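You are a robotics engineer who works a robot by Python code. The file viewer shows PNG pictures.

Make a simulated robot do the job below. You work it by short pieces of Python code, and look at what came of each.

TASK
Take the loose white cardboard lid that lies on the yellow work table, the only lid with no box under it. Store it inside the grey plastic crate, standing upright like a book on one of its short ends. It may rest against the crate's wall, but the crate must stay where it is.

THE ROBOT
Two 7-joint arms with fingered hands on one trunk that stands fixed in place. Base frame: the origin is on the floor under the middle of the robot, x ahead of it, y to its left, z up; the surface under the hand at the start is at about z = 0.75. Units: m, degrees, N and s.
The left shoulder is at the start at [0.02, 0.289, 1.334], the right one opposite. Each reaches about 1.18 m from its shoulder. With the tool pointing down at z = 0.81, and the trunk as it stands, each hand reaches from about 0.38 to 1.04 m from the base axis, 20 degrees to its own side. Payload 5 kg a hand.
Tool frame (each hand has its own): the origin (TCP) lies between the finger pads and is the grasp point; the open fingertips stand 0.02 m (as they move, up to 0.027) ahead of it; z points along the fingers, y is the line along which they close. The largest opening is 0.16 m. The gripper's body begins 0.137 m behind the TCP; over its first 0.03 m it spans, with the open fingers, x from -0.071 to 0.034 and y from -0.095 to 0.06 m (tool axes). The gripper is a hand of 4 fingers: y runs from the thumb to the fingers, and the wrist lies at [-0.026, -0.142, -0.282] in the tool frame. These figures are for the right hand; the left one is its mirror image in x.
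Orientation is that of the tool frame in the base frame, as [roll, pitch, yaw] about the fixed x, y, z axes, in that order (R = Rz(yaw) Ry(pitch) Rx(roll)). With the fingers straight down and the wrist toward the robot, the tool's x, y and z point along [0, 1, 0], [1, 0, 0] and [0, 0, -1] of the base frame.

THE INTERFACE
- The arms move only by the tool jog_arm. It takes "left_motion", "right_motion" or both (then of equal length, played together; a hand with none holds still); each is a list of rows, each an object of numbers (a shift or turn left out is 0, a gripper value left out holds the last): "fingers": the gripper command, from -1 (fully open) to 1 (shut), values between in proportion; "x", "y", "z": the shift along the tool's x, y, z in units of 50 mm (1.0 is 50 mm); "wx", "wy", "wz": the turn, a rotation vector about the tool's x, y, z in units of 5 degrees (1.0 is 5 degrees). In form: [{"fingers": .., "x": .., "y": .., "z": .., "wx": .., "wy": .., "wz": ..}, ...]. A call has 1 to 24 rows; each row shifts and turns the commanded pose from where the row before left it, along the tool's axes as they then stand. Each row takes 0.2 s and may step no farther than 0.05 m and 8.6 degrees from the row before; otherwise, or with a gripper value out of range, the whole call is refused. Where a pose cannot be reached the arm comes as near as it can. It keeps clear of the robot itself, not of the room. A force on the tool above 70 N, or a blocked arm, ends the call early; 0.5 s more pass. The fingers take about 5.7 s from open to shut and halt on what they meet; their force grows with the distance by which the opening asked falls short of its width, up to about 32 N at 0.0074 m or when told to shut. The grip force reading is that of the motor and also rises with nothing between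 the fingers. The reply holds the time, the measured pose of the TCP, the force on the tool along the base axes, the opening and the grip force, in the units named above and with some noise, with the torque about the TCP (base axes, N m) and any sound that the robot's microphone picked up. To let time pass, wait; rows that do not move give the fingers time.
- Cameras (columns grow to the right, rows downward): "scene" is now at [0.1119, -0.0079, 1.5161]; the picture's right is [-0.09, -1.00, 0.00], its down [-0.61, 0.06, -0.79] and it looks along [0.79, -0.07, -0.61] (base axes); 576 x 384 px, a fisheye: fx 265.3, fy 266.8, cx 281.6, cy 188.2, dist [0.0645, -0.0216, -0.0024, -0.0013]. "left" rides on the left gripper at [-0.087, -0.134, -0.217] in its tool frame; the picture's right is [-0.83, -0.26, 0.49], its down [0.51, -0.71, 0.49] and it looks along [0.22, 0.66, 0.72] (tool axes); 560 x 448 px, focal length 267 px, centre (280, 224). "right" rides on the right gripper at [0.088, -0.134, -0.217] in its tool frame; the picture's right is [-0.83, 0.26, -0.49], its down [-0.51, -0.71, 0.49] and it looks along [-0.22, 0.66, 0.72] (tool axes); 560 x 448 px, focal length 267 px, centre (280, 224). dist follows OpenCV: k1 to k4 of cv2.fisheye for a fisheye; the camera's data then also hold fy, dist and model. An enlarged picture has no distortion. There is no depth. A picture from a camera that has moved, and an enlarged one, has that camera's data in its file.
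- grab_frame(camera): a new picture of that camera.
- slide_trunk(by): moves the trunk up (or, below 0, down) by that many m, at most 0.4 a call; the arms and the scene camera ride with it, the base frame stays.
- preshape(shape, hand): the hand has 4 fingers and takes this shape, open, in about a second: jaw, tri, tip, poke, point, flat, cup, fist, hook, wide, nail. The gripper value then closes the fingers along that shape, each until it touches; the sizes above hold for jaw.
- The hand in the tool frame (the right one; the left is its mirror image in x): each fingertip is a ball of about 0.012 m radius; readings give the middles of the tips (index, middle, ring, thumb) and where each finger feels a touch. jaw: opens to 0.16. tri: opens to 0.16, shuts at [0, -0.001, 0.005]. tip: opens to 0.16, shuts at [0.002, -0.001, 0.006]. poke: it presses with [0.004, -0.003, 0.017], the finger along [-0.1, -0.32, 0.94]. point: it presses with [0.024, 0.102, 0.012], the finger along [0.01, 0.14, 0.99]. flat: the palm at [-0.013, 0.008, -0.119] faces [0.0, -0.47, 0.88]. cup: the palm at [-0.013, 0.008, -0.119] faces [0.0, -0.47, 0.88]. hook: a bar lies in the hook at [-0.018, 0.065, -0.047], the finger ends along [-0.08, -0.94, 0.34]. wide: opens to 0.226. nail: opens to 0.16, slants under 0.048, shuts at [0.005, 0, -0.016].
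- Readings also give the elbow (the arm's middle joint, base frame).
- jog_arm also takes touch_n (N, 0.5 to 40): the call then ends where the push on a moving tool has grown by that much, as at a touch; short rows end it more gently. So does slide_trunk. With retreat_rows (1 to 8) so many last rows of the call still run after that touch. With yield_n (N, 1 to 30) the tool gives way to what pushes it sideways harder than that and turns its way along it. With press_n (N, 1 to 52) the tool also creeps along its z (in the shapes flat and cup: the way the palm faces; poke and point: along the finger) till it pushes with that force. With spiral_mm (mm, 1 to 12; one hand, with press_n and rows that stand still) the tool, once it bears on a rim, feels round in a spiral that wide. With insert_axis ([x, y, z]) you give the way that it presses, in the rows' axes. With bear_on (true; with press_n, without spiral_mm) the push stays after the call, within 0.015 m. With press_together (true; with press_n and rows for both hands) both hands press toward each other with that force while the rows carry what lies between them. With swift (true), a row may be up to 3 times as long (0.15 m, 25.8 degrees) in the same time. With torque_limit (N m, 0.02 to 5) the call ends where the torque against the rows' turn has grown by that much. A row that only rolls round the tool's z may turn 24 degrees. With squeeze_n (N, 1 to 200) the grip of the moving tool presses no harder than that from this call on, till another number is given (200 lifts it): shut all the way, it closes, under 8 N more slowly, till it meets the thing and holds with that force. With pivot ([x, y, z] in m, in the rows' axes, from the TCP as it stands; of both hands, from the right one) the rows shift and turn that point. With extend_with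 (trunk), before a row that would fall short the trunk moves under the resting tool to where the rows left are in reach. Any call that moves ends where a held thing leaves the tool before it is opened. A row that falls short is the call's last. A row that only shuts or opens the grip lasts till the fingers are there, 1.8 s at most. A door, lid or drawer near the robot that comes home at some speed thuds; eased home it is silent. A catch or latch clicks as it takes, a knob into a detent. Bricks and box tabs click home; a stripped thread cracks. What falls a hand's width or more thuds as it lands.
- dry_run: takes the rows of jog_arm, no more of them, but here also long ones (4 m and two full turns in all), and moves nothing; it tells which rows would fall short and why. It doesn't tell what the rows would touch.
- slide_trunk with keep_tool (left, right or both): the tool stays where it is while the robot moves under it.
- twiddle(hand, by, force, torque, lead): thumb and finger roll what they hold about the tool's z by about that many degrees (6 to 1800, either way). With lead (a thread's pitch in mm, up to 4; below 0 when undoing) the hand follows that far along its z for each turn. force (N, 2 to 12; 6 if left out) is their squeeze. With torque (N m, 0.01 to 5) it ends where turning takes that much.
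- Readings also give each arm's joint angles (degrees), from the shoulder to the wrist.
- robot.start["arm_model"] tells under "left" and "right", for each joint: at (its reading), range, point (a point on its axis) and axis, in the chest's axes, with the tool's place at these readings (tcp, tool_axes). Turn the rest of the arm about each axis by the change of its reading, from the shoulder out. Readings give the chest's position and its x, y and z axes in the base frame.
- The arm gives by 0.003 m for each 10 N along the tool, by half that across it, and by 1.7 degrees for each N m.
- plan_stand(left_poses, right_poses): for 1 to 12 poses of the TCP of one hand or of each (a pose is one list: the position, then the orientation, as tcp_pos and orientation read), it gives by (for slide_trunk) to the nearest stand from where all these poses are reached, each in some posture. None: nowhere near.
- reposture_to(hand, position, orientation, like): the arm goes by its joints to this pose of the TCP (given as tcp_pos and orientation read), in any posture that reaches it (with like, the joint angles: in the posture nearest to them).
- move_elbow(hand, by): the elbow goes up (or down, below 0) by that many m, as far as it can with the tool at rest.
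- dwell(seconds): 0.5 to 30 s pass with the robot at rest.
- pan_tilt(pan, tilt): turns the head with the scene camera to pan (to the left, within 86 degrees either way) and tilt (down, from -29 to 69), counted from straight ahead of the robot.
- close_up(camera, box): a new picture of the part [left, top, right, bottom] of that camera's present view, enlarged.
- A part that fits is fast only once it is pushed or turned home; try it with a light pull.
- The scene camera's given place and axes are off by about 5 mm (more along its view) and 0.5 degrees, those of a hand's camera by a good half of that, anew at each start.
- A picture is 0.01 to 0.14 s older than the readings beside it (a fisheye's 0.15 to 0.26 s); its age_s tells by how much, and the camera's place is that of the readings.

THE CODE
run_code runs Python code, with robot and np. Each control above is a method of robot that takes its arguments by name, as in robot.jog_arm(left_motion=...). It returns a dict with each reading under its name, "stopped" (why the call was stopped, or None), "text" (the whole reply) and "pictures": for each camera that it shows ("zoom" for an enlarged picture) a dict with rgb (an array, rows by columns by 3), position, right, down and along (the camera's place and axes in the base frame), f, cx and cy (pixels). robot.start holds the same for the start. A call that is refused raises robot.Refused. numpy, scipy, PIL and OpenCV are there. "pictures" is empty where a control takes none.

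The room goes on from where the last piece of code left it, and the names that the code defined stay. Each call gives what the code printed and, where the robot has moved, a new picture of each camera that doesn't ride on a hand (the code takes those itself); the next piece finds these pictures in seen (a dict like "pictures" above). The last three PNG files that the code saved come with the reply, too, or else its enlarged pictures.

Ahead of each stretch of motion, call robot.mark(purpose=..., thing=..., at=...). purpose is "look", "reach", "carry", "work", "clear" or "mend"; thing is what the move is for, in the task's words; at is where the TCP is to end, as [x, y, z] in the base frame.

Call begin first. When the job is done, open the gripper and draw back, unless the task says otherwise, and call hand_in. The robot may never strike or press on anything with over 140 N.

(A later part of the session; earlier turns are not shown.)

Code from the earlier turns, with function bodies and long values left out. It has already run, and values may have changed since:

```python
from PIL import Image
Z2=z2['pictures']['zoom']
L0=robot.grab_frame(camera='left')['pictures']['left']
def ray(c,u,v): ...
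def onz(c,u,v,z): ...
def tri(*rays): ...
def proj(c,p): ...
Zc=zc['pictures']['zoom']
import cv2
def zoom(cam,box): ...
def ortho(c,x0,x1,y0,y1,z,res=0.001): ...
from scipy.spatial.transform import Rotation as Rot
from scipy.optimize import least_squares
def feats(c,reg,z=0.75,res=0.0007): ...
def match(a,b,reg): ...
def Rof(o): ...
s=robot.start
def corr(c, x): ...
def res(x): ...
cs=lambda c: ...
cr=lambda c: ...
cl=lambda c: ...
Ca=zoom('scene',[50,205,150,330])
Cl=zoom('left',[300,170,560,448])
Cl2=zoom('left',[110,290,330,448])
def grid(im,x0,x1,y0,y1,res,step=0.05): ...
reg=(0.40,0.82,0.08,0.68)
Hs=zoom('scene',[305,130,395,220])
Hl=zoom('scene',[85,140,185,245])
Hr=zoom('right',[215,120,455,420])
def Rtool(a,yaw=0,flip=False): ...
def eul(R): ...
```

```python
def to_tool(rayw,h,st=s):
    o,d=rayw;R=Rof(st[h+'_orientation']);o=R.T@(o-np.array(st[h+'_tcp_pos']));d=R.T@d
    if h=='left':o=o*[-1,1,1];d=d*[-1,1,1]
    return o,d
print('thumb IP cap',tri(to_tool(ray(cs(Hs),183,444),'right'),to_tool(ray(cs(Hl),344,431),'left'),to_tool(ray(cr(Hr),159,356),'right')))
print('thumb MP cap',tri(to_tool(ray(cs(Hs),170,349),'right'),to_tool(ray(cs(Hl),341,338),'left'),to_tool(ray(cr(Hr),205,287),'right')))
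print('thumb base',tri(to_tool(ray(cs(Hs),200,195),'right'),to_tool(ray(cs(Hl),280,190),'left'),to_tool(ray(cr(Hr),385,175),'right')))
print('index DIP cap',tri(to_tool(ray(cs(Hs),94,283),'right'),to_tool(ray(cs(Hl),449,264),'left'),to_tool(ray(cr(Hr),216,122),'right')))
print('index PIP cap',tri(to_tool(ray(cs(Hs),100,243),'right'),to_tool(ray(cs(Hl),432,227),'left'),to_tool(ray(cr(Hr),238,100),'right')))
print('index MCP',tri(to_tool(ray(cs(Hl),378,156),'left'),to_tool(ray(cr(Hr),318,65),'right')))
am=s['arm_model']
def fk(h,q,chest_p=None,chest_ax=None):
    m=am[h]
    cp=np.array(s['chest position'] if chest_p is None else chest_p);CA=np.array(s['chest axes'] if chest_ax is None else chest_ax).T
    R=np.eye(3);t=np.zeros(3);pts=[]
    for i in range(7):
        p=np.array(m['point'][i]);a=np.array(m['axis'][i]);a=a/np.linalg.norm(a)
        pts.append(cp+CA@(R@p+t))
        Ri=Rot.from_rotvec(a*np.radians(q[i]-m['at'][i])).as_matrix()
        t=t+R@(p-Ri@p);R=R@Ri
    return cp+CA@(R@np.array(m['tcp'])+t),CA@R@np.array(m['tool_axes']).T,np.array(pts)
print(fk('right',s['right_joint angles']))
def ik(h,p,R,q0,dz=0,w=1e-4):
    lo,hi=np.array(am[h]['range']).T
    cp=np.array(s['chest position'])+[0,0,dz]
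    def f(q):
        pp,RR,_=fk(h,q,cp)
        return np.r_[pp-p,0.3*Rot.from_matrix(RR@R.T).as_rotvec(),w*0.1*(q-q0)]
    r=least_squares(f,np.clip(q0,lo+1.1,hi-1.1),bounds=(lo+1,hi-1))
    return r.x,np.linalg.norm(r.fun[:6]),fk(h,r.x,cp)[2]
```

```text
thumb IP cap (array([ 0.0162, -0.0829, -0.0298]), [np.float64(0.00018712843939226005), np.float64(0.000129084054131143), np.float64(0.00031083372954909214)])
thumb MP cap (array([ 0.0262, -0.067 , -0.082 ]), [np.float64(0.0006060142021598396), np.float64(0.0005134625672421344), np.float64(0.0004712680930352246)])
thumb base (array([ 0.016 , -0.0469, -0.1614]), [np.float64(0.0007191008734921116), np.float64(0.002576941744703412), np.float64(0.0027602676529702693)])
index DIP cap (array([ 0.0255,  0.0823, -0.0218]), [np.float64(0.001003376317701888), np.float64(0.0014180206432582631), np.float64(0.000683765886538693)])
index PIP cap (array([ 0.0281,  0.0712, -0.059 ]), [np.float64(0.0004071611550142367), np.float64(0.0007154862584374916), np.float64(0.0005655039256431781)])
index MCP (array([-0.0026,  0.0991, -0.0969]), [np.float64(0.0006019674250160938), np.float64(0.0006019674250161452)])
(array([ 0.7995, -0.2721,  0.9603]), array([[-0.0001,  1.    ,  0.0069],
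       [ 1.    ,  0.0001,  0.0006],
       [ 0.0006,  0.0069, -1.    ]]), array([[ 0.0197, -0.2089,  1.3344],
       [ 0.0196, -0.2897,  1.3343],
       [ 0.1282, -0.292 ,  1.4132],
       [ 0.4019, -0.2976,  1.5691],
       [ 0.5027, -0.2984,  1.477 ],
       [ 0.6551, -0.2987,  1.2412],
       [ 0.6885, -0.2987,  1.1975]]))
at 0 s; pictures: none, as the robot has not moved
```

```python
from scipy.spatial.transform import Slerp
def rows_from(p0,R0,poses,fingers=None):
    rows=[];p=np.array(p0,float);R=np.array(R0)
    for i,(pp,RR) in enumerate(poses):
        d=R.T@(np.array(pp)-p)/0.05;w=np.degrees(Rot.from_matrix(R.T@RR).as_rotvec())/5
        r=dict(x=float(d[0]),y=float(d[1]),z=float(d[2]),wx=float(w[0]),wy=float(w[1]),wz=float(w[2]))
        if fingers is not None:
            f=fingers[i] if hasattr(fingers,'__len__') else fingers
            if f is not None:r['fingers']=float(f)
        rows.append(r);p=np.array(pp,float);R=RR
    return rows
def lin(p0,R0,p1,R1,n,ease=False):
    sl=Slerp([0,1],Rot.from_matrix([R0,R1]));out=[]
    for i in range(1,n+1):
        t=i/n
        if ease:t=0.5*t+0.5*(3*t*t-2*t**3)
        out.append((np.array(p0)*(1-t)+np.array(p1)*t,sl(min(t,1)).as_matrix()))
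    return out
print('wall foot',onz(cs(Z2),2,455,0),onz(cs(Z2),78,366,0))
pR=np.array(s['right_tcp_pos']);RR0=Rof(s['right_orientation'])
pL=np.array(s['left_tcp_pos']);RL0=Rof(s['left_orientation'])
rng=np.random.default_rng(0)
lo,hi=np.array(am['right']['range']).T
for dz in (-0.15,-0.2,-0.3):
    sols=[]
    for k in range(25):
        q,e,pts=ik('right',np.array([0.475,-0.33,0.77]),Rtool(10),rng.uniform(lo,hi),dz)
        if e<1e-3: sols.append((q,pts[3]))
    print(dz)
    for q,el in sorted(sols,key=lambda t:t[1][0]): print(np.round(q),el)
for dz in (0.15,0.2,0.3):
    poses=lin(pR,RR0,[0.41,-0.33,0.77+dz],Rtool(10),20)+[(np.array([0.475,-0.33,0.77+dz]),Rtool(10))]
    r=robot.dry_run(right_motion=rows_from(pR,RR0,poses));print(dz,r['text'],[k for k in r])
```

```text
wall foot [0.6416 1.6093 0.    ] [0.8583 1.5961 0.    ]
-0.15
[161. 146. -30.  94.  41. -82. 153.] [-0.0754 -0.5252  0.8145]
[ -17.  -22. -145.   94.  -33.  -77. -146.] [-0.0753 -0.1405  0.7721]
[161. 146. -30.  94.  41. -82. 153.] [-0.0752 -0.5254  0.8146]
[ -17.  -22. -145.   94.  -33.  -77. -146.] [-0.0752 -0.1405  0.7721]
[ -17.  -22. -145.   94.  -33.  -77. -146.] [-0.0752 -0.1405  0.7721]
[ -17.  -22. -145.   94.  147.   77.   34.] [-0.0752 -0.1405  0.7721]
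[ -17.  -22. -145.   94.  147.   77.   34.] [-0.0752 -0.1405  0.7721]
[ -17.  -22. -145.   94.  147.   77.   34.] [-0.0752 -0.1405  0.7721]
[161. 146. -31.  94.  41. -82. 153.] [-0.0748 -0.5259  0.8148]
[-17.  36. 146.  94.  43. -84. 151.] [-0.0633 -0.538   0.8201]
[-17.  36. 146.  94.  43. -84. 151.] [-0.0633 -0.538   0.8201]
[ 166.  140.  -41.   94. -132.   87.  -33.] [-0.0407 -0.5578  0.8298]
[   3.   48.  113.   94. -119.  100.  -42.] [ 0.0477 -0.6029  0.8644]
[  17.   50.   92.   94. -111.  110.  -46.] [ 0.1139 -0.6127  0.8877]
[  24.   50.   82.   94.   73. -114.  132.] [ 0.1427 -0.6117  0.8973]
[  24.   50.   82.   94.   73. -114.  132.] [ 0.1427 -0.6117  0.8973]
[  24.   50.   82.   94. -107.  114.  -48.] [ 0.1428 -0.6116  0.8973]
[  24.   50.   82.   94. -107.  114.  -48.] [ 0.1428 -0.6116  0.8973]
[  24.   50.   82.   94. -107.  114.  -48.] [ 0.1428 -0.6116  0.8973]
-0.2
[ 157.  146.  -25.  102. -140.   75.  -28.] [-0.1012 -0.5286  0.7744]
[ 158.  143.  -28.  102. -137.   77.  -30.] [-0.0893 -0.543   0.7805]
[-19.  41. 146. 102.  47. -81. 146.] [-0.0659 -0.5665  0.7919]
[-19.  41. 146. 102.  47. -81. 146.] [-0.0659 -0.5665  0.7919]
[169. 133. -47. 102.  54. -88. 140.] [-0.0188 -0.6006  0.8132]
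[  17.   55.   94.  102. -112.  106.  -50.] [ 0.1043 -0.6363  0.8625]
[  19.   55.   92.  102.   69. -107.  130.] [ 0.1122 -0.6366  0.8655]
[  30.   54.   76.  102.   73. -114.  127.] [ 0.1584 -0.6336  0.882 ]
[  30.   54.   76.  102. -107.  114.  -53.] [ 0.1585 -0.6336  0.882 ]
[  30.   54.   76.  102. -107.  114.  -53.] [ 0.1585 -0.6336  0.882 ]
-0.3
[  3.  61. 115. 118.  66. -93. 127.] [ 0.0473 -0.6666  0.7927]
[  17.   63.   98.  118.   69. -100.  124.] [ 0.0928 -0.6735  0.814 ]
[  26.   63.   87.  118. -109.  104.  -57.] [ 0.121  -0.6742  0.8266]
[  29.   63.   84.  118. -108.  105.  -58.] [ 0.1288 -0.6739  0.8301]
[  44.   61.   65.  118.   75. -113.  120.] [ 0.1786 -0.6671  0.8513]
[  45.   61.   65.  118.   75. -113.  120.] [ 0.1789 -0.6671  0.8515]
[  46.   61.   63.  118.   76. -114.  119.] [ 0.186  -0.6654  0.8544]
[  47.   61.   63.  118. -104.  114.  -61.] [ 0.1862 -0.6653  0.8544]
[  47.   61.   63.  118. -104.  114.  -61.] [ 0.1862 -0.6653  0.8544]
[  47.   61.   63.  118. -104.  114.  -61.] [ 0.1862 -0.6653  0.8544]
0.15 every row is in reach
right fingertips at the last pose, as now bent (base frame): [[0.464, -0.32, 1.011], [0.464, -0.35, 1.012], [0.458, -0.379, 1.012], [0.494, -0.331, 0.83]] ['stopped', 'text', 'every row is in reach', 'right fingertips at the last pose, as now bent (base frame)', 'pictures']
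0.2 every row is in reach
right fingertips at the last pose, as now bent (base frame): [[0.463, -0.32, 1.061], [0.464, -0.35, 1.062], [0.458, -0.379, 1.062], [0.494, -0.331, 0.88]] ['stopped', 'text', 'every row is in reach', 'right fingertips at the last pose, as now bent (base frame)', 'pictures']
0.3 every row is in reach
right fingertips at the last pose, as now bent (base frame): [[0.463, -0.32, 1.162], [0.464, -0.35, 1.163], [0.458, -0.379, 1.163], [0.493, -0.331, 0.98]] ['stopped', 'text', 'every row is in reach', 'right fingertips at the last pose, as now bent (base frame)', 'pictures']
at 0 s; pictures: scene
```

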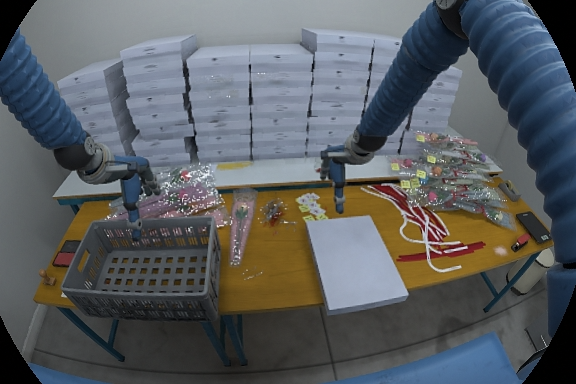

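```python
B1=zoom('scene',[400,230,576,384])
B2=zoom('scene',[230,260,480,384])
Image.fromarray(seen['scene']['rgb']).resize((1440,960),Image.LANCZOS).save('sc.png')
Image.fromarray(np.hstack([B2['rgb'],B1['rgb']])).save('o.png')
dz=0.15
A0=10
def arc(beta,edge):
    # TCP for a lid tilted by beta about its far lower edge
    Rb=Rot.from_euler('y',beta,degrees=True).as_matrix()
    return np.array(edge)+Rb@np.array([-0.36,0,0.02]),Rb@Rtool(A0)
poses=lin(pR,RR0,[0.41,-0.33,0.77+dz],Rtool(A0),8)+[(np.array([0.475,-0.33,0.77+dz]),Rtool(A0))]
for b,ex,ez in ((15,0.83,0.76),(30,0.82,0.765),(45,0.80,0.77),(60,0.76,0.775),(75,0.70,0.79),(90,0.63,0.82)):
    poses.append(arc(b,[ex,-0.33,ez+dz]))
poses.append(arc(90,[0.63,0.0,0.97]));poses.append(arc(90,[0.63,0.33,0.97]));poses.append(arc(94,[0.70,0.33,0.765]))
for p,R in poses[8:]:print(p,np.round(eul(R)))
print(robot.dry_run(right_motion=rows_from(pR,RR0,poses))['text'])
RL1=Rot.from_euler('z',35,degrees=True).as_matrix()@RL0
print(robot.dry_run(left_motion=rows_from(pL,RL0,lin(pL,RL0,[0.50,0.75,1.17],RL1,10)))['text'])
print(robot.plan_stand(right_poses=[[0.41,-0.33,0.76]+eul(Rtool(A0)),[0.48,-0.33,0.76]+eul(Rtool(A0))])['text'])
```

```text
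[ 0.475 -0.33   0.92 ] [80.  0. 90.]
[ 0.4874 -0.33    1.0225] [95.  0. 90.]
[ 0.5182 -0.33    1.1123] [110.   0.  90.]
[ 0.5596 -0.33    1.1887] [125.   0.  90.]
[ 0.5973 -0.33    1.2468] [140.   0.  90.]
[ 0.6261 -0.33    1.2929] [155.   0.  90.]
[ 0.65 -0.33  1.33] [170.   0.  90.]
[0.65 0.   1.33] [170.   0.  90.]
[0.65 0.33 1.33] [170.   0.  90.]
[0.7451 0.33   1.1227] [174.   0.  90.]
right hand would fall short: row 11, 12, 13, 14, 15, 16, 17, 18 (row 11: joint 4 at its end (1 is at the shoulder); short by 0.007 m and 1.0 degrees; another posture of the arm reaches the last pose; with extend_with the robot looks for a place from which the rows are in reach)
right fingertips at the last pose, as now bent (base frame): [[0.835, 0.34, 1.129], [0.836, 0.31, 1.128], [0.837, 0.281, 1.134], [0.652, 0.329, 1.111]]
every row is in reach
left fingertips at the last pose, as now bent (base frame): [[0.581, 0.793, 1.167], [0.564, 0.819, 1.166], [0.548, 0.843, 1.172], [0.424, 0.697, 1.169]]
by: -0.1
at 0 s; pictures: scene, sc.png, o.png
```

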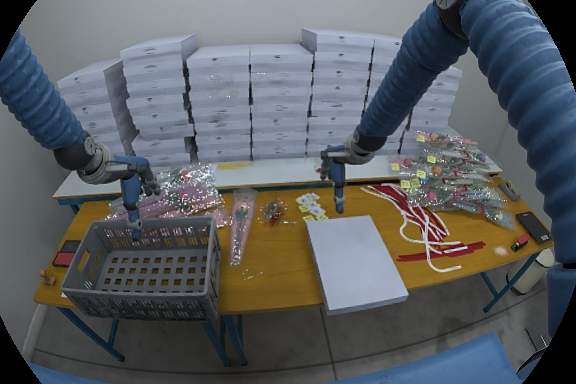

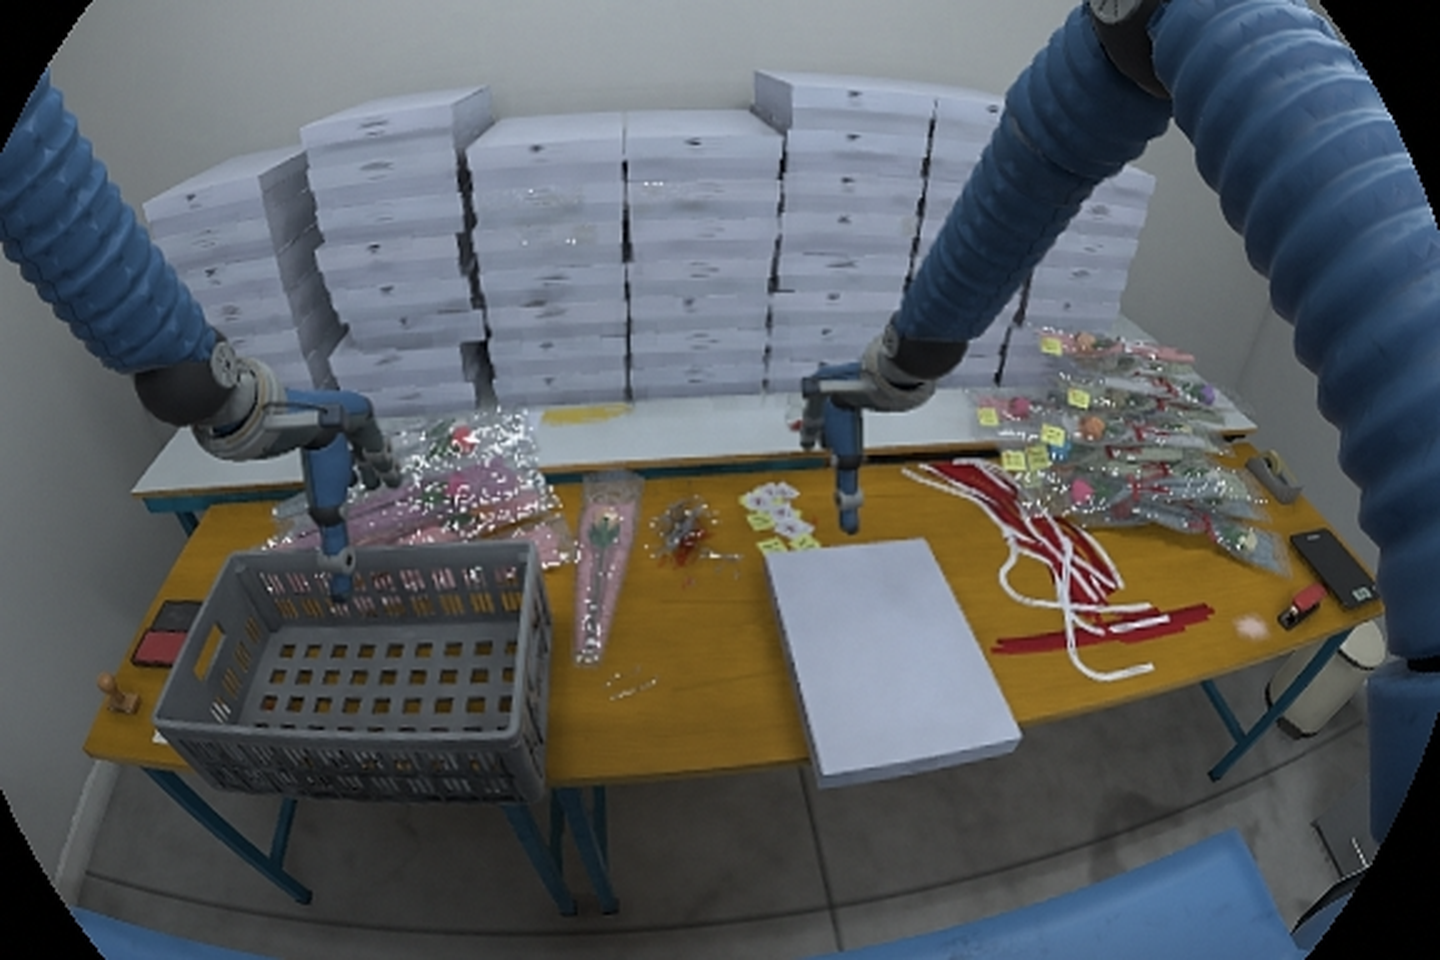

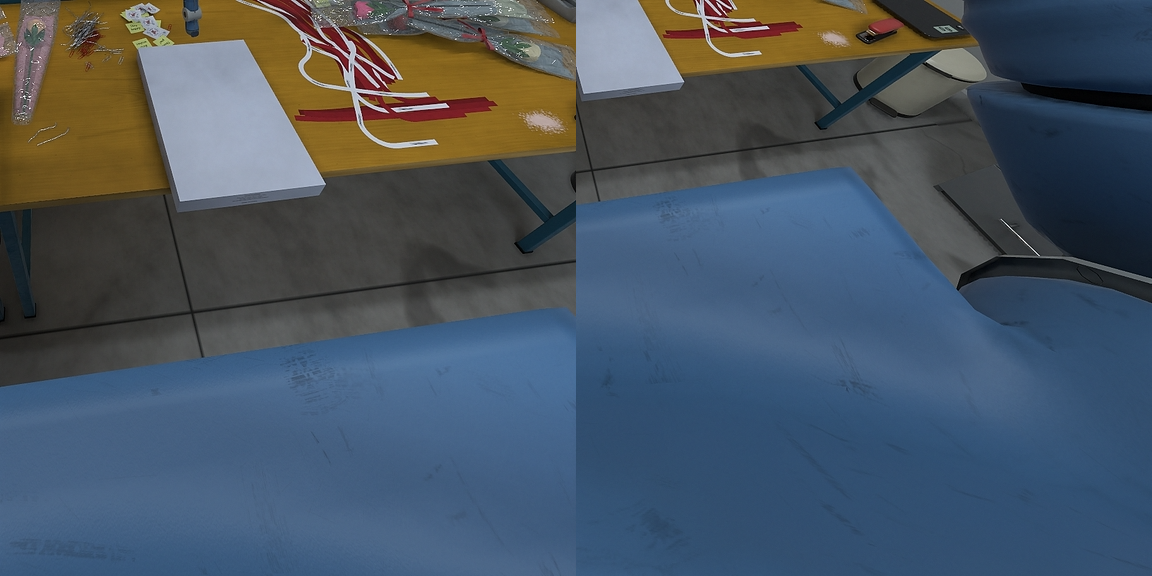

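```python
q=np.array(s['right_joint angles'],float)
for j4 in (2,20,130,140,144):
    q[3]=j4;pts=fk('right',q)[2];print(j4,np.linalg.norm(pts[5]-pts[1]))
W=np.array([-0.026,-0.142,-0.282])
def arc(beta,edge,yaw=0):
    Rb=Rot.from_euler('z',yaw,degrees=True).as_matrix()@Rot.from_euler('y',beta,degrees=True).as_matrix()
    return np.array(edge)+Rb@np.array([-0.36,0,0.02]),Rb@Rtool(A0)
def trial(dz,path,up=0.2,show=False):
    poses=lin(pR,RR0,[0.41,-0.33,0.77+dz],Rtool(A0),8)+[(np.array([0.475,-0.33,0.77+dz]),Rtool(A0))]
    for b,ex,ey,ez,yw in path:
        poses.append(arc(b,[ex,ey,ez+dz],yw))
    d2=dz-up
    poses.append(arc(90,[0.68,0.1,0.98+d2],5));poses.append(arc(90,[0.65,0.32,0.97+d2]));poses.append(arc(94,[0.70,0.32,0.765+d2]))
    print(dz,np.round([np.linalg.norm(p+R@W-[0.02,-0.289,1.334]) for p,R in poses],2))
    print(robot.dry_run(right_motion=rows_from(pR,RR0,poses))['text'].split('\n')[0])
for A0 in (10,5):
  for dz in (0.0,0.05,0.1):
    trial(dz,[(15,0.835,-0.33,0.76,0),(30,0.835,-0.33,0.765,0),(45,0.835,-0.33,0.77,0),(60,0.835,-0.33,0.775,0),(75,0.82,-0.3,0.79,0),(90,0.76,-0.25,0.80,0)])
    trial(dz,[(15,0.83,-0.33,0.76,5),(30,0.83,-0.33,0.765,12),(45,0.83,-0.33,0.77,18),(60,0.83,-0.33,0.775,20),(75,0.82,-0.32,0.79,18),(90,0.76,-0.25,0.80,12)])
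```

```text
2 0.8611866793651098
20 0.8590899945103115
130 0.42741537211358577
140 0.36071873891570344
144 0.33327863475122327
0.0 [0.56 0.5  0.47 0.49 0.54 0.61 0.69 0.77 0.78 0.61 0.46 0.37 0.39 0.48
 0.58 0.61 0.74 0.82]
right hand would fall short: row 17, 18 (row 17: the arm would meet the other arm; short by 0.12 m and 3.0 degrees; the last pose is in reach with the trunk moved by -0.2 m; with extend_with the robot looks for a place from which the rows are in reach)
0.0 [0.56 0.5  0.47 0.49 0.54 0.61 0.69 0.77 0.78 0.62 0.5  0.45 0.46 0.53
 0.59 0.61 0.74 0.82]
right hand would fall short: row 17, 18 (row 17: the arm would meet the other arm; short by 0.121 m and 3.0 degrees; the last pose is in reach with the trunk moved by -0.2 m; with extend_with the robot looks for a place from which the rows are in reach)
0.05 [0.56 0.49 0.46 0.47 0.51 0.58 0.65 0.72 0.73 0.56 0.42 0.34 0.37 0.48
 0.59 0.61 0.75 0.81]
right hand would fall short: row 17, 18 (row 17: the arm would meet the other arm; short by 0.12 m and 3.0 degrees; the last pose is in reach with the trunk moved by -0.15 m; with extend_with the robot looks for a place from which the rows are in reach)
0.05 [0.56 0.49 0.46 0.47 0.51 0.58 0.65 0.72 0.73 0.57 0.46 0.43 0.46 0.53
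 0.59 0.61 0.75 0.81]
right hand would fall short: row 17, 18 (row 17: the arm would meet the other arm; short by 0.119 m and 3.0 degrees; the last pose is in reach with the trunk moved by -0.15 m; with extend_with the robot looks for a place from which the rows are in reach)
0.1 [0.56 0.49 0.45 0.45 0.49 0.54 0.61 0.67 0.69 0.52 0.37 0.31 0.37 0.49
 0.6  0.63 0.76 0.81]
right hand would fall short: row 12, 13, 14, 15, 16, 17, 18 (row 12: joint 4 at its end (1 is at the shoulder); short by 0.054 m and 9.0 degrees; the last pose is in reach with the trunk moved by -0.1 m; with extend_with the robot looks for a place from which the rows are in reach)
0.1 [0.56 0.49 0.45 0.45 0.49 0.54 0.61 0.67 0.69 0.53 0.42 0.4  0.45 0.54
 0.61 0.63 0.76 0.81]
right hand would fall short: row 17, 18 (row 17: the arm would meet the other arm; short by 0.111 m and 3.0 degrees; the last pose is in reach with the trunk moved by -0.1 m; with extend_with the robot looks for a place from which the rows are in reach)
0.0 [0.56 0.5  0.47 0.48 0.53 0.59 0.67 0.74 0.76 0.58 0.43 0.35 0.39 0.5
 0.6  0.63 0.76 0.83]
right hand would fall short: row 17, 18 (row 17: the arm would meet the other arm; short by 0.12 m and 3.0 degrees; the last pose is in reach with the trunk moved by -0.15 m; with extend_with the robot looks for a place from which the rows are in reach)
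0.0 [0.56 0.5  0.47 0.48 0.53 0.59 0.67 0.74 0.76 0.59 0.48 0.44 0.47 0.54
 0.61 0.63 0.76 0.83]
right hand would fall short: row 17, 18 (row 17: the arm would meet the other arm; short by 0.121 m and 3.0 degrees; the last pose is in reach with the trunk moved by -0.15 m; with extend_with the robot looks for a place from which the rows are in reach)
0.05 [0.56 0.49 0.46 0.46 0.5  0.56 0.62 0.69 0.71 0.53 0.39 0.33 0.38 0.5
 0.61 0.64 0.77 0.83]
right hand would fall short: row 12, 13, 17, 18 (row 12: joint 4 at its end (1 is at the shoulder); short by 0.025 m and 4.0 degrees; the last pose is in reach with the trunk moved by -0.1 m; with extend_with the robot looks for a place from which the rows are in reach)
0.05 [0.56 0.49 0.46 0.46 0.5  0.56 0.62 0.69 0.71 0.54 0.44 0.42 0.46 0.55
 0.62 0.64 0.77 0.83]
right hand would fall short: row 17, 18 (row 17: the arm would meet the other arm; short by 0.111 m and 3.0 degrees; the last pose is in reach with the trunk moved by -0.1 m; with extend_with the robot looks for a place from which the rows are in reach)
0.1 [0.56 0.49 0.45 0.44 0.47 0.52 0.58 0.65 0.66 0.49 0.35 0.3  0.38 0.51
 0.63 0.65 0.78 0.82]
right hand would fall short: row 12, 13, 14, 15, 16, 17, 18 (row 12: joint 4 at its end (1 is at the shoulder); short by 0.078 m and 13.0 degrees; the last pose is in reach with the trunk moved by -0.05 m; with extend_with the robot looks for a place from which the rows are in reach)
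0.1 [0.56 0.49 0.45 0.44 0.47 0.52 0.58 0.65 0.66 0.5  0.4  0.4  0.46 0.55
 0.63 0.65 0.78 0.82]
right hand would fall short: row 17, 18 (row 17: the arm would meet the other arm; short by 0.088 m and 2.0 degrees; the last pose is in reach with the trunk moved by -0.05 m; with extend_with the robot looks for a place from which the rows are in reach)
at 0 s; pictures: scene
```

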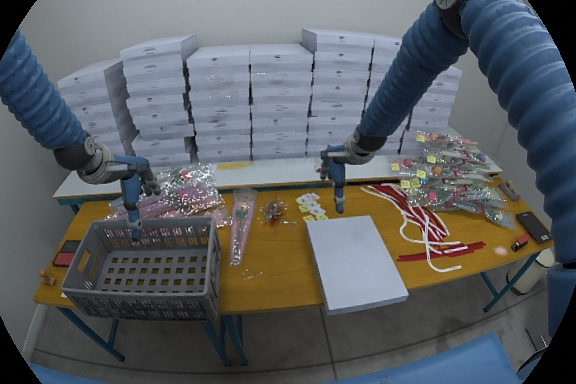

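```python
A0=10
def bez(P,t):
    P=[np.array(p,float) for p in P]
    while len(P)>1:P=[a*(1-t)+b*t for a,b in zip(P[:-1],P[1:])]
    return P[0]
def ease(t,k=0.6): return (1-k)*t+k*(3*t*t-2*t**3)
def curve(P,Ra,Rb,n,k=0.6,rt=lambda t:t):
    sl=Slerp([0,1],Rot.from_matrix([Ra,Rb]))
    return [(bez(P,ease(i/n,k)),sl(float(np.clip(rt(ease(i/n,k)),0,1))).as_matrix()) for i in range(1,n+1)]
Pa=[pR,[0.58,-0.30,0.96],[0.37,-0.328,0.93],[0.395,-0.328,0.77]]
def Rz(a): return Rot.from_euler('z',a,degrees=True).as_matrix()
for pl,yw in (([0.58,0.62,1.10],22),([0.52,0.72,1.10],35),([0.45,0.80,1.10],48)):
    poses=curve(Pa,RR0,Rtool(A0),10)+[(np.array([0.48,-0.328,0.765]),Rtool(A0))]
    for b,ex,ey,ez,yw in [(15,0.83,-0.33,0.76,2),(30,0.825,-0.33,0.765,5),(45,0.82,-0.33,0.77,8),(60,0.82,-0.33,0.78,10),(75,0.81,-0.29,0.83,10),(88,0.75,-0.18,0.93,7),(90,0.69,0.0,0.975,4),(90,0.65,0.32,0.97,0),(94,0.70,0.32,0.765,0)]:
        poses.append(arc(b,[ex,ey,ez],yw))
    lp=lin(pL,RL0,pl,Rz(yw)@RL0,10);lp+=[lp[-1]]*(len(poses)-10)
    print(pl,robot.dry_run(right_motion=rows_from(pR,RR0,poses),left_motion=rows_from(pL,RL0,lp))['text'].split('\n')[0])
pts_t=np.array([[0,-0.107,0.018],[0,0.117,0.018],[0,-0.10,-0.13],[0.088,-0.15,-0.217],[-0.026,-0.19,-0.25]])
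for p,R in curve(Pa,RR0,Rtool(A0),24):
    Q=p+pts_t@R.T
    print(p,'clear %.3f'%min(np.hypot(max(0.456-q[0],0),max(q[2]-0.79,0)) for q in Q),p+R@W)
```

```text
[0.58, 0.62, 1.1] every row is in reach
[0.52, 0.72, 1.1] every row is in reach
[0.45, 0.8, 1.1] every row is in reach
[ 0.7936 -0.2727  0.9536] clear 0.142 [ 0.6425 -0.2987  1.2308]
[ 0.7764 -0.2749  0.9539] clear 0.138 [ 0.6131 -0.3009  1.2241]
[ 0.7558 -0.2776  0.9541] clear 0.132 [ 0.5783 -0.3036  1.2152]
[ 0.7323 -0.2806  0.954 ] clear 0.126 [ 0.539  -0.3066  1.2036]
[ 0.7063 -0.2839  0.9534] clear 0.118 [ 0.4963 -0.3099  1.1892]
[ 0.6786 -0.2875  0.9523] clear 0.110 [ 0.4514 -0.3135  1.1716]
[ 0.6495 -0.2913  0.9504] clear 0.101 [ 0.4053 -0.3173  1.1506]
[ 0.6198 -0.2952  0.9476] clear 0.090 [ 0.3594 -0.3212  1.1263]
[ 0.59   -0.2992  0.9437] clear 0.079 [ 0.3148 -0.3252  1.0985]
[ 0.5608 -0.303   0.9386] clear 0.067 [ 0.2726 -0.329   1.0675]
[ 0.5328 -0.3068  0.9321] clear 0.054 [ 0.2338 -0.3328  1.0335]
[ 0.5065 -0.3104  0.9242] clear 0.041 [ 0.1993 -0.3364  0.9969]
[ 0.4824 -0.3137  0.9148] clear 0.033 [ 0.1697 -0.3397  0.9582]
[ 0.4609 -0.3167  0.9039] clear 0.034 [ 0.1455 -0.3427  0.918 ]
[ 0.4424 -0.3194  0.8917] clear 0.041 [ 0.127  -0.3454  0.8768]
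[ 0.4269 -0.3216  0.8784] clear 0.047 [ 0.1141 -0.3476  0.8355]
[ 0.4146 -0.3235  0.864 ] clear 0.050 [ 0.1066 -0.3495  0.7946]
[ 0.4053 -0.325   0.849 ] clear 0.050 [ 0.104 -0.351  0.755]
[ 0.399  -0.3262  0.8338] clear 0.049 [ 0.1055 -0.3522  0.7173]
[ 0.3951 -0.327   0.8186] clear 0.045 [ 0.1103 -0.353   0.6822]
[ 0.3933 -0.3275  0.8042] clear 0.040 [ 0.1175 -0.3535  0.6504]
[ 0.393  -0.3278  0.7909] clear 0.035 [ 0.1259 -0.3538  0.6226]
[ 0.3938 -0.328   0.7793] clear 0.029 [ 0.1344 -0.354   0.5993]
[ 0.395 -0.328  0.77 ] clear 0.025 [ 0.1419 -0.354   0.5812]
at 0 s; pictures: scene
```

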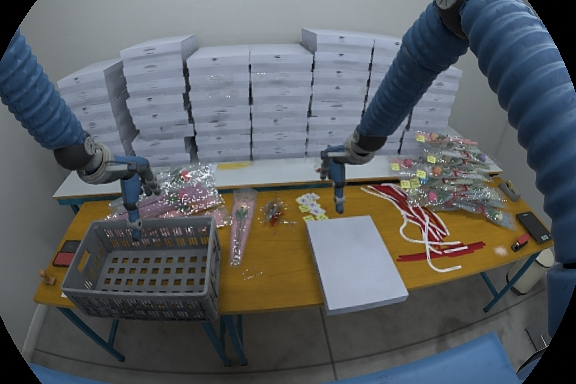

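```python
Pa=[pR,[0.58,-0.30,0.98],[0.375,-0.328,0.95],[0.405,-0.328,0.768]]
rp=curve(Pa,RR0,Rtool(A0),24)
pL1=np.array([0.70,0.70,1.10]);RL1=Rz(-10)@RL0
lp=curve([pL,pL1],RL0,RL1,24)
fing=[min(0.0,-1+(i+1)/16) for i in range(24)]
rr=rows_from(pR,RR0,rp,fing);lr=rows_from(pL,RL0,lp)
d=robot.dry_run(right_motion=rr,left_motion=lr)['text'];print(d)
if d.startswith('every'):
    robot.mark(purpose='reach',thing='loose white cardboard lid',at=[0.405,-0.328,0.768])
    st=robot.jog_arm(right_motion=rr,left_motion=lr);print(st['text'])
    R1=robot.grab_frame(camera='right')['pictures']['right']
    Image.fromarray(R1['rgb']).resize((1120,896),Image.LANCZOS).save('R1.png')
    S3=zoom('scene',[305,255,425,375]);Image.fromarray(S3['rgb']).save('S3.png')
```

```text
every row is in reach
left fingertips at the last pose, as now bent (base frame): [[0.788, 0.673, 1.097], [0.794, 0.703, 1.096], [0.8, 0.731, 1.102], [0.608, 0.716, 1.099]]
right fingertips at the last pose, as now bent (base frame): [[0.393, -0.317, 0.859], [0.394, -0.347, 0.86], [0.388, -0.376, 0.86], [0.424, -0.328, 0.678]]
time: 7.7
left_tcp_pos: [0.7005, 0.7, 1.1011]
left_orientation: [-179.9, 0.3, 79.8]
left_wrist_force: [0.4, -1.2, -0.6]
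left_ft_torque: [-0.01, -0.04, -0.02]
left_width: 0.1597
left_gripper_force: 0.0
left_shape: jaw
left_fingertips: [[-0.0113, 0.0906, 0.0049], [0.018, 0.0923, 0.0063], [0.0475, 0.0931, 0.0003], [0.0006, -0.0928, 0.0033]]
left_joint angles: [148.5, 54.5, 0.0, 78.3, -26.4, -32.8, -36.5]
left_elbow: [0.187, 0.6504, 1.5376]
right_tcp_pos: [0.404, -0.3271, 0.7681]
right_orientation: [79.9, 0.1, 90.0]
right_wrist_force: [-0.4, -0.5, 0.3]
right_ft_torque: [0.0, 0.01, 0.0]
right_width: 0.079
right_gripper_force: 0.0
right_shape: jaw
right_fingertips: [[0.0107, 0.0523, 0.007], [-0.0196, 0.0517, 0.0064], [-0.0482, 0.0533, 0.0], [-0.0001, -0.0548, 0.0036]]
right_joint angles: [1.2, 34.2, 107.1, 63.2, -119.9, 115.6, -30.1]
right_elbow: [0.037, -0.5141, 0.9457]
left joints allow a turn about the tool's z of: [60.0, -160.0]
right joints allow a turn about the tool's z of: [220.0, -130.0]
trunk travel left (down, up): [-0.336, 0.354]
chest position: [0.0063, 0.0025, 1.3333]
chest axes: [[1.0, 0.0, -0.0045], [0.0, 1.0, -0.002], [0.0045, 0.002, 1.0]]
head pan, tilt: [-5.4, 37.0]
at 8 s; pictures: scene, R1.png, S3.png
```

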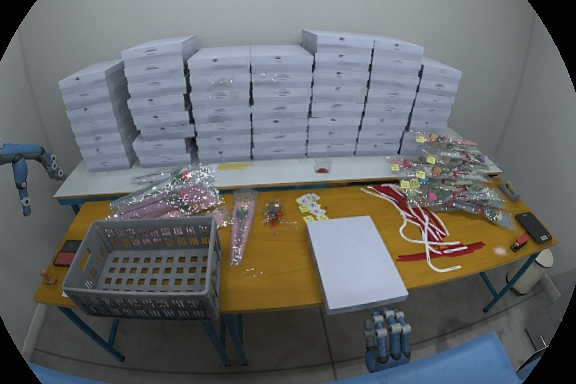

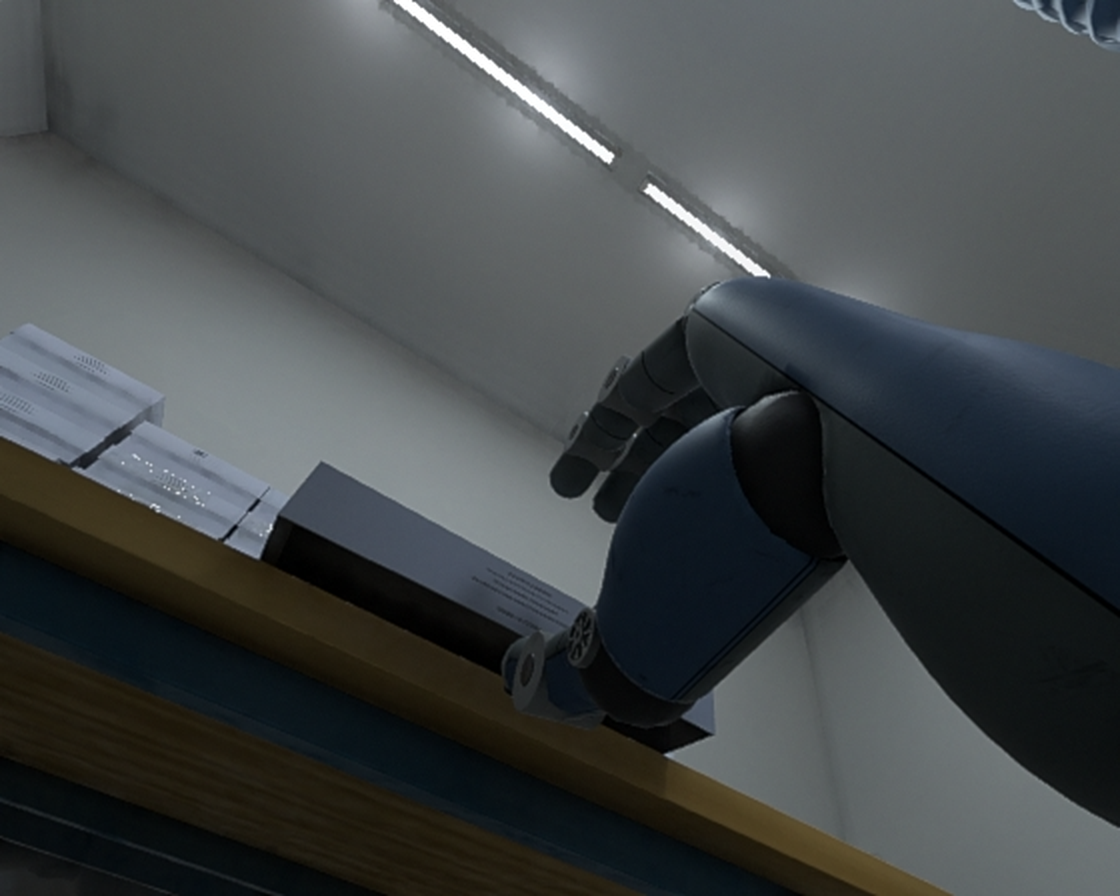

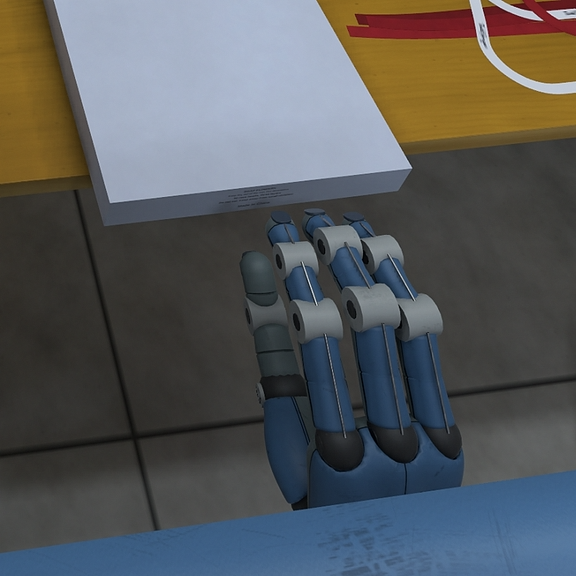

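```python
Ra=zoom('right',[100,200,240,312]);Rb=zoom('right',[225,160,385,390])
def bright(im,g=0.6): return (255*(im/255.)**g).astype(np.uint8)
Image.fromarray(np.hstack([bright(Ra['rgb']),bright(Rb['rgb'])])).resize((1680,672),Image.LANCZOS).save('o.png')
print('near-left top',tri(ray(cs(S3),110,203),ray(cr(R1),322/2,461/2)))
print('near-left bot',tri(ray(cs(S3),105,225),ray(cr(R1),277/2,514/2)))
print('near-right bot',tri(ray(cs(S3),398,191),ray(cr(R1),714/2,735/2)))
print('thumb IP',tri(to_tool(ray(cs(S3),248,316),'right',st),to_tool(ray(cr(R1),527/2,668/2),'right',st)))
print('thumb MP',tri(to_tool(ray(cs(S3),259,393),'right',st),to_tool(ray(cr(R1),579/2,636/2),'right',st)))
print('index DIP',tri(to_tool(ray(cs(S3),279,262),'right',st),to_tool(ray(cr(R1),573/2,433/2),'right',st)))
print('index PIP',tri(to_tool(ray(cs(S3),296,321),'right',st),to_tool(ray(cr(R1),610/2,379/2),'right',st)))
Rr=Rof(st['right_orientation'])
for t in st['right_fingertips']:
    w=np.array(st['right_tcp_pos'])+Rr@t;print(w,proj(cs(S3),w),2*proj(cr(R1),w))
print('table edge top from hand cam',onz(cr(R1),0,436/2,0.75),onz(cr(R1),260/2,560/2,0.75),onz(cr(R1),665/2,755/2,0.75))
print('table edge scene',onz(cs(S3),0,183,0.75),onz(cs(S3),86,177,0.75),onz(cs(S3),570,130,0.75))
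```

```text
near-left top (array([ 0.4552, -0.1979,  0.7893]), [np.float64(0.00010869395069960339), np.float64(0.00010869395069956578)])
near-left bot (array([ 0.456 , -0.1981,  0.7496]), [np.float64(0.0007443479317229335), np.float64(0.0007443479317229957)])
near-right bot (array([ 0.4576, -0.4684,  0.7503]), [np.float64(0.0003643282595788697), np.float64(0.00036432825957907387)])
thumb IP (array([ 0.013 , -0.0669, -0.0245]), [np.float64(0.0004899906105568443), np.float64(0.0004899906105568436)])
thumb MP (array([ 0.0213, -0.0711, -0.0779]), [np.float64(0.000726044166782119), np.float64(0.0007260441667821174)])
index DIP (array([ 0.0233,  0.0619, -0.0138]), [np.float64(0.000280036318442594), np.float64(0.0002800363184425851)])
index PIP (array([ 0.0275,  0.0682, -0.0536]), [np.float64(0.0006486076871180829), np.float64(0.0006486076871180883)])
[ 0.4017 -0.3163  0.8208] [281.2703 234.4161] [568.4685 474.6758]
[ 0.4012 -0.3466  0.8202] [318.3148 231.3293] [612.2803 500.8894]
[ 0.3947 -0.3752  0.8207] [357.2025 235.6492] [658.8132 517.9149]
[ 0.4172 -0.3273  0.7148] [255.9754 274.1757] [531.4458 665.6602]
table edge top from hand cam [ 0.5039 -0.0671  0.75  ] [ 0.5025 -0.1975  0.75  ] [ 0.5017 -0.468   0.75  ]
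table edge scene [ 0.5023 -0.1144  0.75  ] [ 0.4998 -0.1928  0.75  ] [ 0.4972 -0.6636  0.75  ]
at 8 s; pictures: o.png
```

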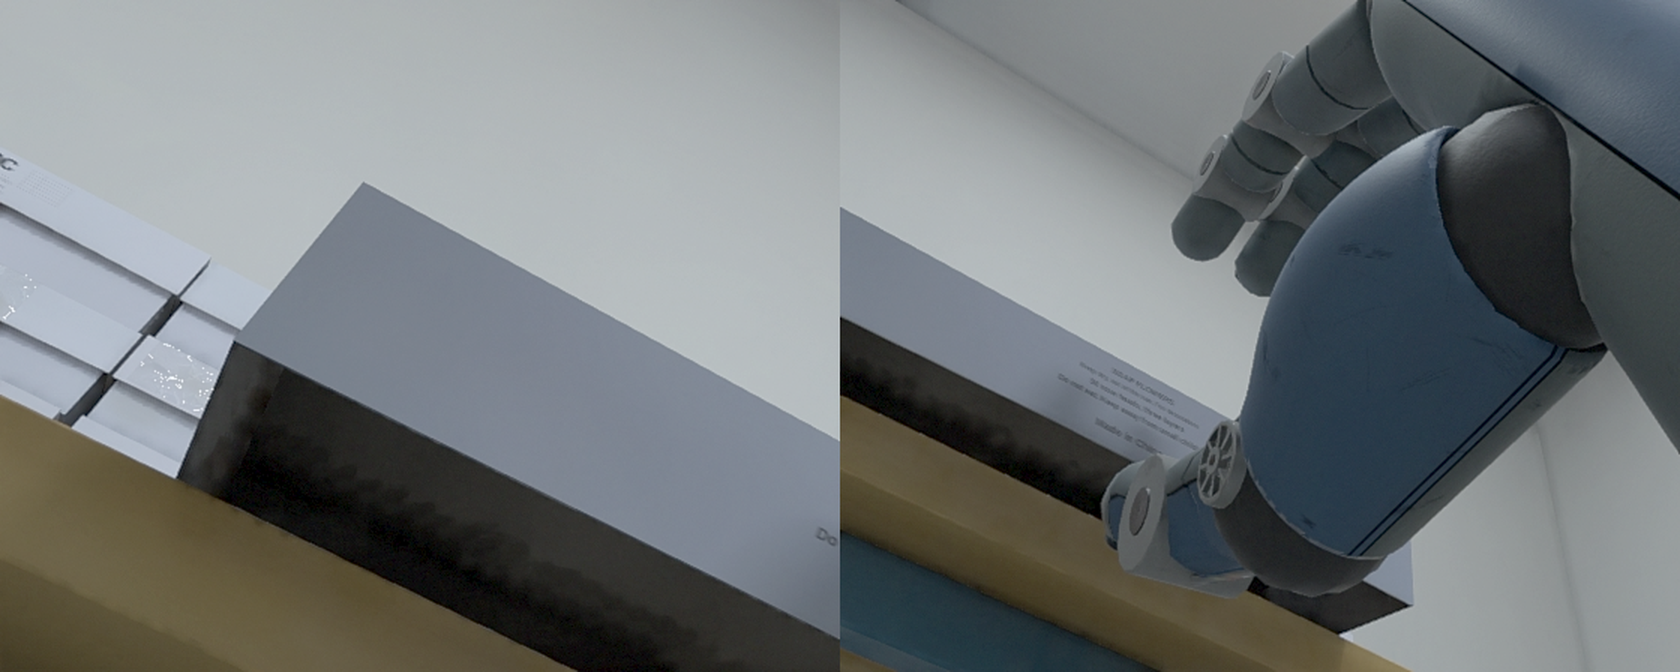

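```python
cmd_p=np.array([0.405,-0.328,0.768]);cmd_R=Rtool(A0)
xs=[0.412,0.424,0.437,0.449,0.458,0.465,0.469,0.471,0.472,0.473,0.4735,0.474]
zs=[0.768,0.7685,0.769,0.770,0.771,0.772,0.7735,0.775,0.777,0.779,0.781,0.783]
ws=[0.08,0.08,0.075,0.07,0.065,0.06,0.055,0.05,0.045,0.04,0.035,0.03]
ys=np.minimum(1,np.arange(1,13)/6)*-0.003-0.328
poses=[(np.array([x,y,z]),cmd_R) for x,y,z in zip(xs,ys,zs)]
w2f=lambda w:1-w/0.08
def go(poses,fingers=None,check=True,**kw):
    global cmd_p,cmd_R,st
    rr=rows_from(cmd_p,cmd_R,poses,fingers)
    if check:
        d=robot.dry_run(right_motion=rr)['text']
        if not d.startswith('every'):
            print('NOT RUN',d);return None
    st=robot.jog_arm(right_motion=rr,**kw)
    if st['stopped']: cmd_p,cmd_R=np.array(st['right_tcp_pos']),Rof(st['right_orientation'])
    else: cmd_p,cmd_R=np.array(poses[-1][0]),poses[-1][1]
    print('\n'.join(l for l in st['text'].split('\n') if not l.startswith('left')))
    return st
def look(box,name='v'):
    global Rn,Sn
    Rn=robot.grab_frame(camera='right')['pictures']['right'];Sn=zoom('scene',box)
    Image.fromarray(bright(Rn['rgb'],0.75)).resize((1120,896),Image.LANCZOS).save(name+'R.png')
    Image.fromarray(Sn['rgb']).save(name+'S.png')
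robot.mark(purpose='reach',thing='loose white cardboard lid',at=[0.474,-0.331,0.783])
go(poses,[w2f(w) for w in ws],squeeze_n=15)
look([300,225,420,345])
```

```text
time: 10.7
right_tcp_pos: [0.4741, -0.3307, 0.7838]
right_orientation: [79.8, 0.1, 90.0]
right_wrist_force: [1.4, 0.7, -0.9]
right_ft_torque: [-0.01, 0.0, -0.03]
right_width: 0.0311
right_gripper_force: 0.0
right_shape: jaw
right_fingertips: [[0.01, 0.0255, 0.0063], [-0.0186, 0.0267, 0.0057], [-0.0486, 0.028, 0.0004], [0.0006, -0.0286, 0.0041]]
right_joint angles: [3.8, 33.8, 112.6, 63.5, -120.5, 108.9, -27.6]
right_elbow: [0.057, -0.5102, 0.9474]
right joints allow a turn about the tool's z of: [210.0, -130.0]
trunk travel left (down, up): [-0.336, 0.354]
chest position: [0.0075, 0.0027, 1.333]
chest axes: [[1.0, 0.0, -0.005], [-0.0001, 1.0, -0.0021], [0.005, 0.0021, 1.0]]
head pan, tilt: [-5.4, 37.0]
at 11 s; pictures: scene, vR.png, vS.png
```

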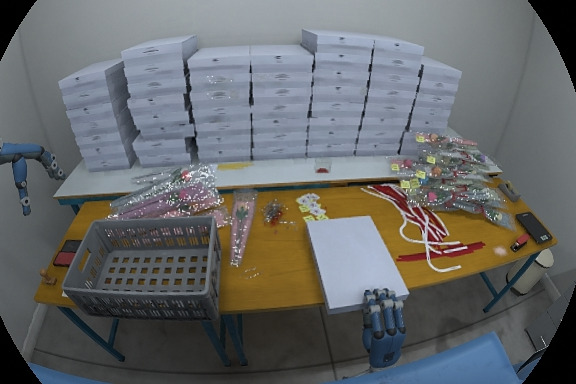

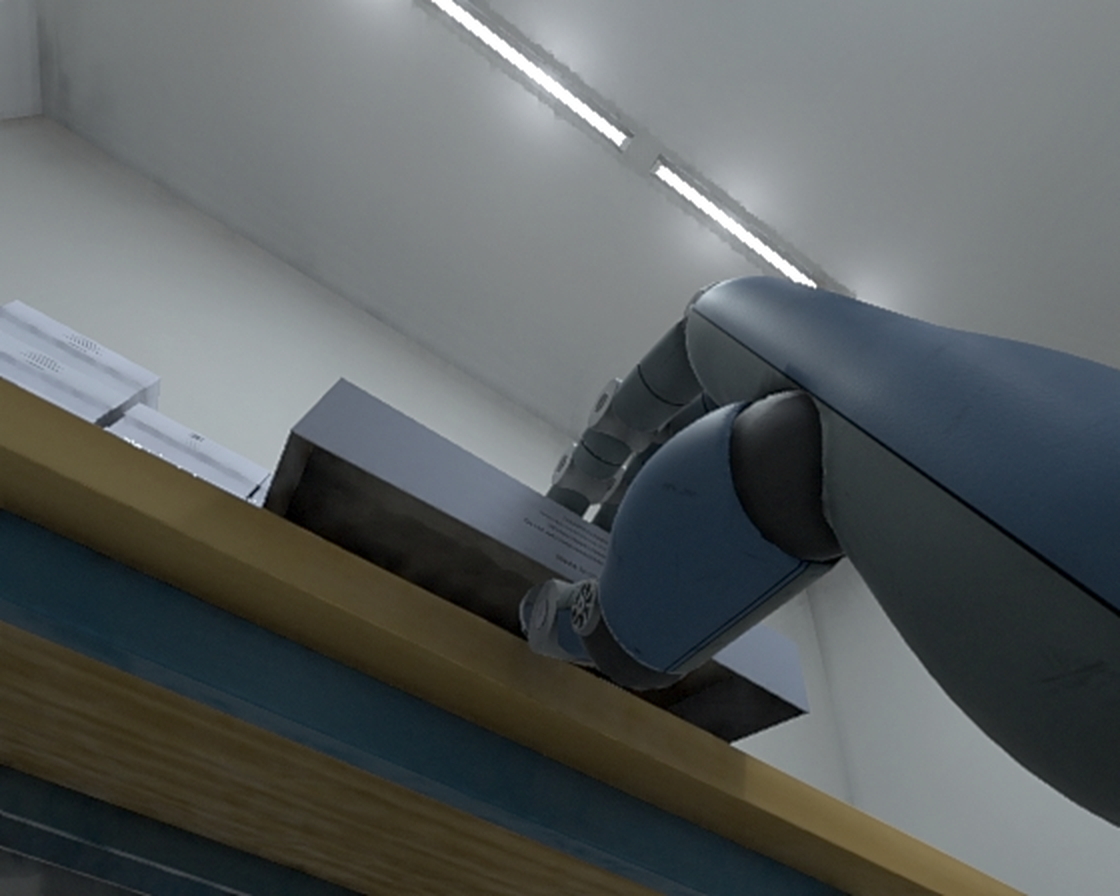

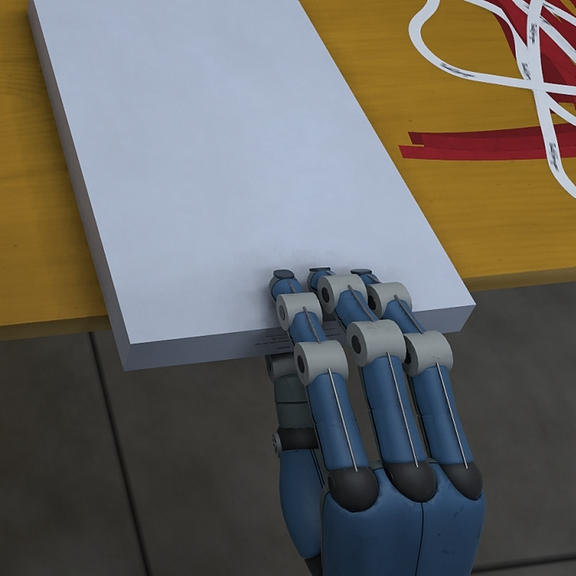

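```python
def T(a,b): return tri(to_tool(ray(cs(Sn),*a),'right',st),to_tool(ray(cr(Rn),b[0]/2,b[1]/2),'right',st))
def Wd(a,b): return tri(ray(cs(Sn),*a),ray(cr(Rn),b[0]/2,b[1]/2))
print('thumb IP',T((268,367),(539,612)));print('thumb MP',T((276,441),(582,606)))
print('index DIP',T((281,313),(560,466)));print('index PIP',T((303,364),(602,401)))
print('NLT',Wd((130,343),(342,377)),T((130,343),(342,377)))
print('NLB',Wd((124,371),(292,431)),T((124,371),(292,431)))
print('NRB',Wd((461,331),(808,712)),T((461,331),(808,712)))
```

```text
thumb IP (array([ 0.0155, -0.0458, -0.0268]), [np.float64(0.00039298123670899386), np.float64(0.0003929812367090152)])
thumb MP (array([ 0.0209, -0.0603, -0.0747]), [np.float64(0.00019706541268117223), np.float64(0.00019706541268116193)])
index DIP (array([ 0.0241,  0.0375, -0.0134]), [np.float64(6.853946092888531e-05), np.float64(6.853946092892112e-05)])
index PIP (array([ 0.0271,  0.0537, -0.0524]), [np.float64(0.0001500354477919789), np.float64(0.0001500354477919607)])
NLT (array([ 0.4555, -0.1966,  0.795 ]), [np.float64(0.00038136816679151385), np.float64(0.00038136816679146436)]) (array([ 0.134 ,  0.0145, -0.0163]), [np.float64(0.0003813681667915072), np.float64(0.0003813681667915055)])
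NLB (array([ 0.455 , -0.1973,  0.7541]), [np.float64(0.0003421025284397914), np.float64(0.00034210252843984386)]) (array([ 0.1335, -0.0256, -0.0241]), [np.float64(0.000342102528439819), np.float64(0.00034210252843983074)])
NRB (array([ 0.4569, -0.4688,  0.7556]), [np.float64(0.00022728271181971527), np.float64(0.0002272827118197406)]) (array([-0.138 , -0.0249, -0.0219]), [np.float64(0.00022728271181975422), np.float64(0.00022728271181977262)])
at 11 s; pictures: none, as the robot has not moved
```

```python
poses=[];n=10
for i in range(1,n+1):
    t=ease(i/n,0.7);b=np.radians(0.75+(21-0.75)*t)
    E=np.array([0.836-0.38*np.cos(b),-0.331,0.75+0.38*np.sin(b)])
    off0=np.array([0.018,0,0.028]);off1=np.array([0.0355,0,0.027])
    u=np.clip((t-0.12)/0.88,0,1)
    poses.append((E+off0*(1-u)+off1*u,cmd_R))
ws=[0.03]*5+[0.027,0.024,0.021,0.018,0.015]
robot.mark(purpose='reach',thing='loose white cardboard lid',at=[float(v) for v in poses[-1][0]])
go(poses,[w2f(w) for w in ws])
look([295,195,435,335])
```

```text
time: 13.6
right_tcp_pos: [0.5169, -0.3318, 0.9137]
right_orientation: [79.7, 0.1, 90.1]
right_wrist_force: [0.1, 1.0, 1.6]
right_ft_torque: [0.0, -0.14, -0.01]
right_width: 0.0195
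right_gripper_force: 15.3
right_shape: jaw
right_fingertips: [[0.011, 0.0175, 0.0043], [-0.0184, 0.0189, 0.0058], [-0.049, 0.0202, 0.0003], [0.0008, -0.0133, 0.0012]]
right_touch: [[0.0119, 0.008, -0.0013], [-0.0189, 0.0087, -0.0024], [-0.0497, 0.0103, -0.0058], [0.0003, -0.0175, -0.0345]]
right_joint angles: [5.4, 46.5, 114.2, 89.7, -117.9, 98.2, -39.1]
right_elbow: [0.0626, -0.5882, 1.0053]
right joints allow a turn about the tool's z of: [220.0, -120.0]
trunk travel left (down, up): [-0.336, 0.354]
chest position: [0.0077, 0.0023, 1.3335]
chest axes: [[1.0, 0.0, -0.0051], [0.0, 1.0, -0.0017], [0.0051, 0.0017, 1.0]]
head pan, tilt: [-5.4, 37.0]
at 14 s; pictures: scene, vR.png, vS.png
```

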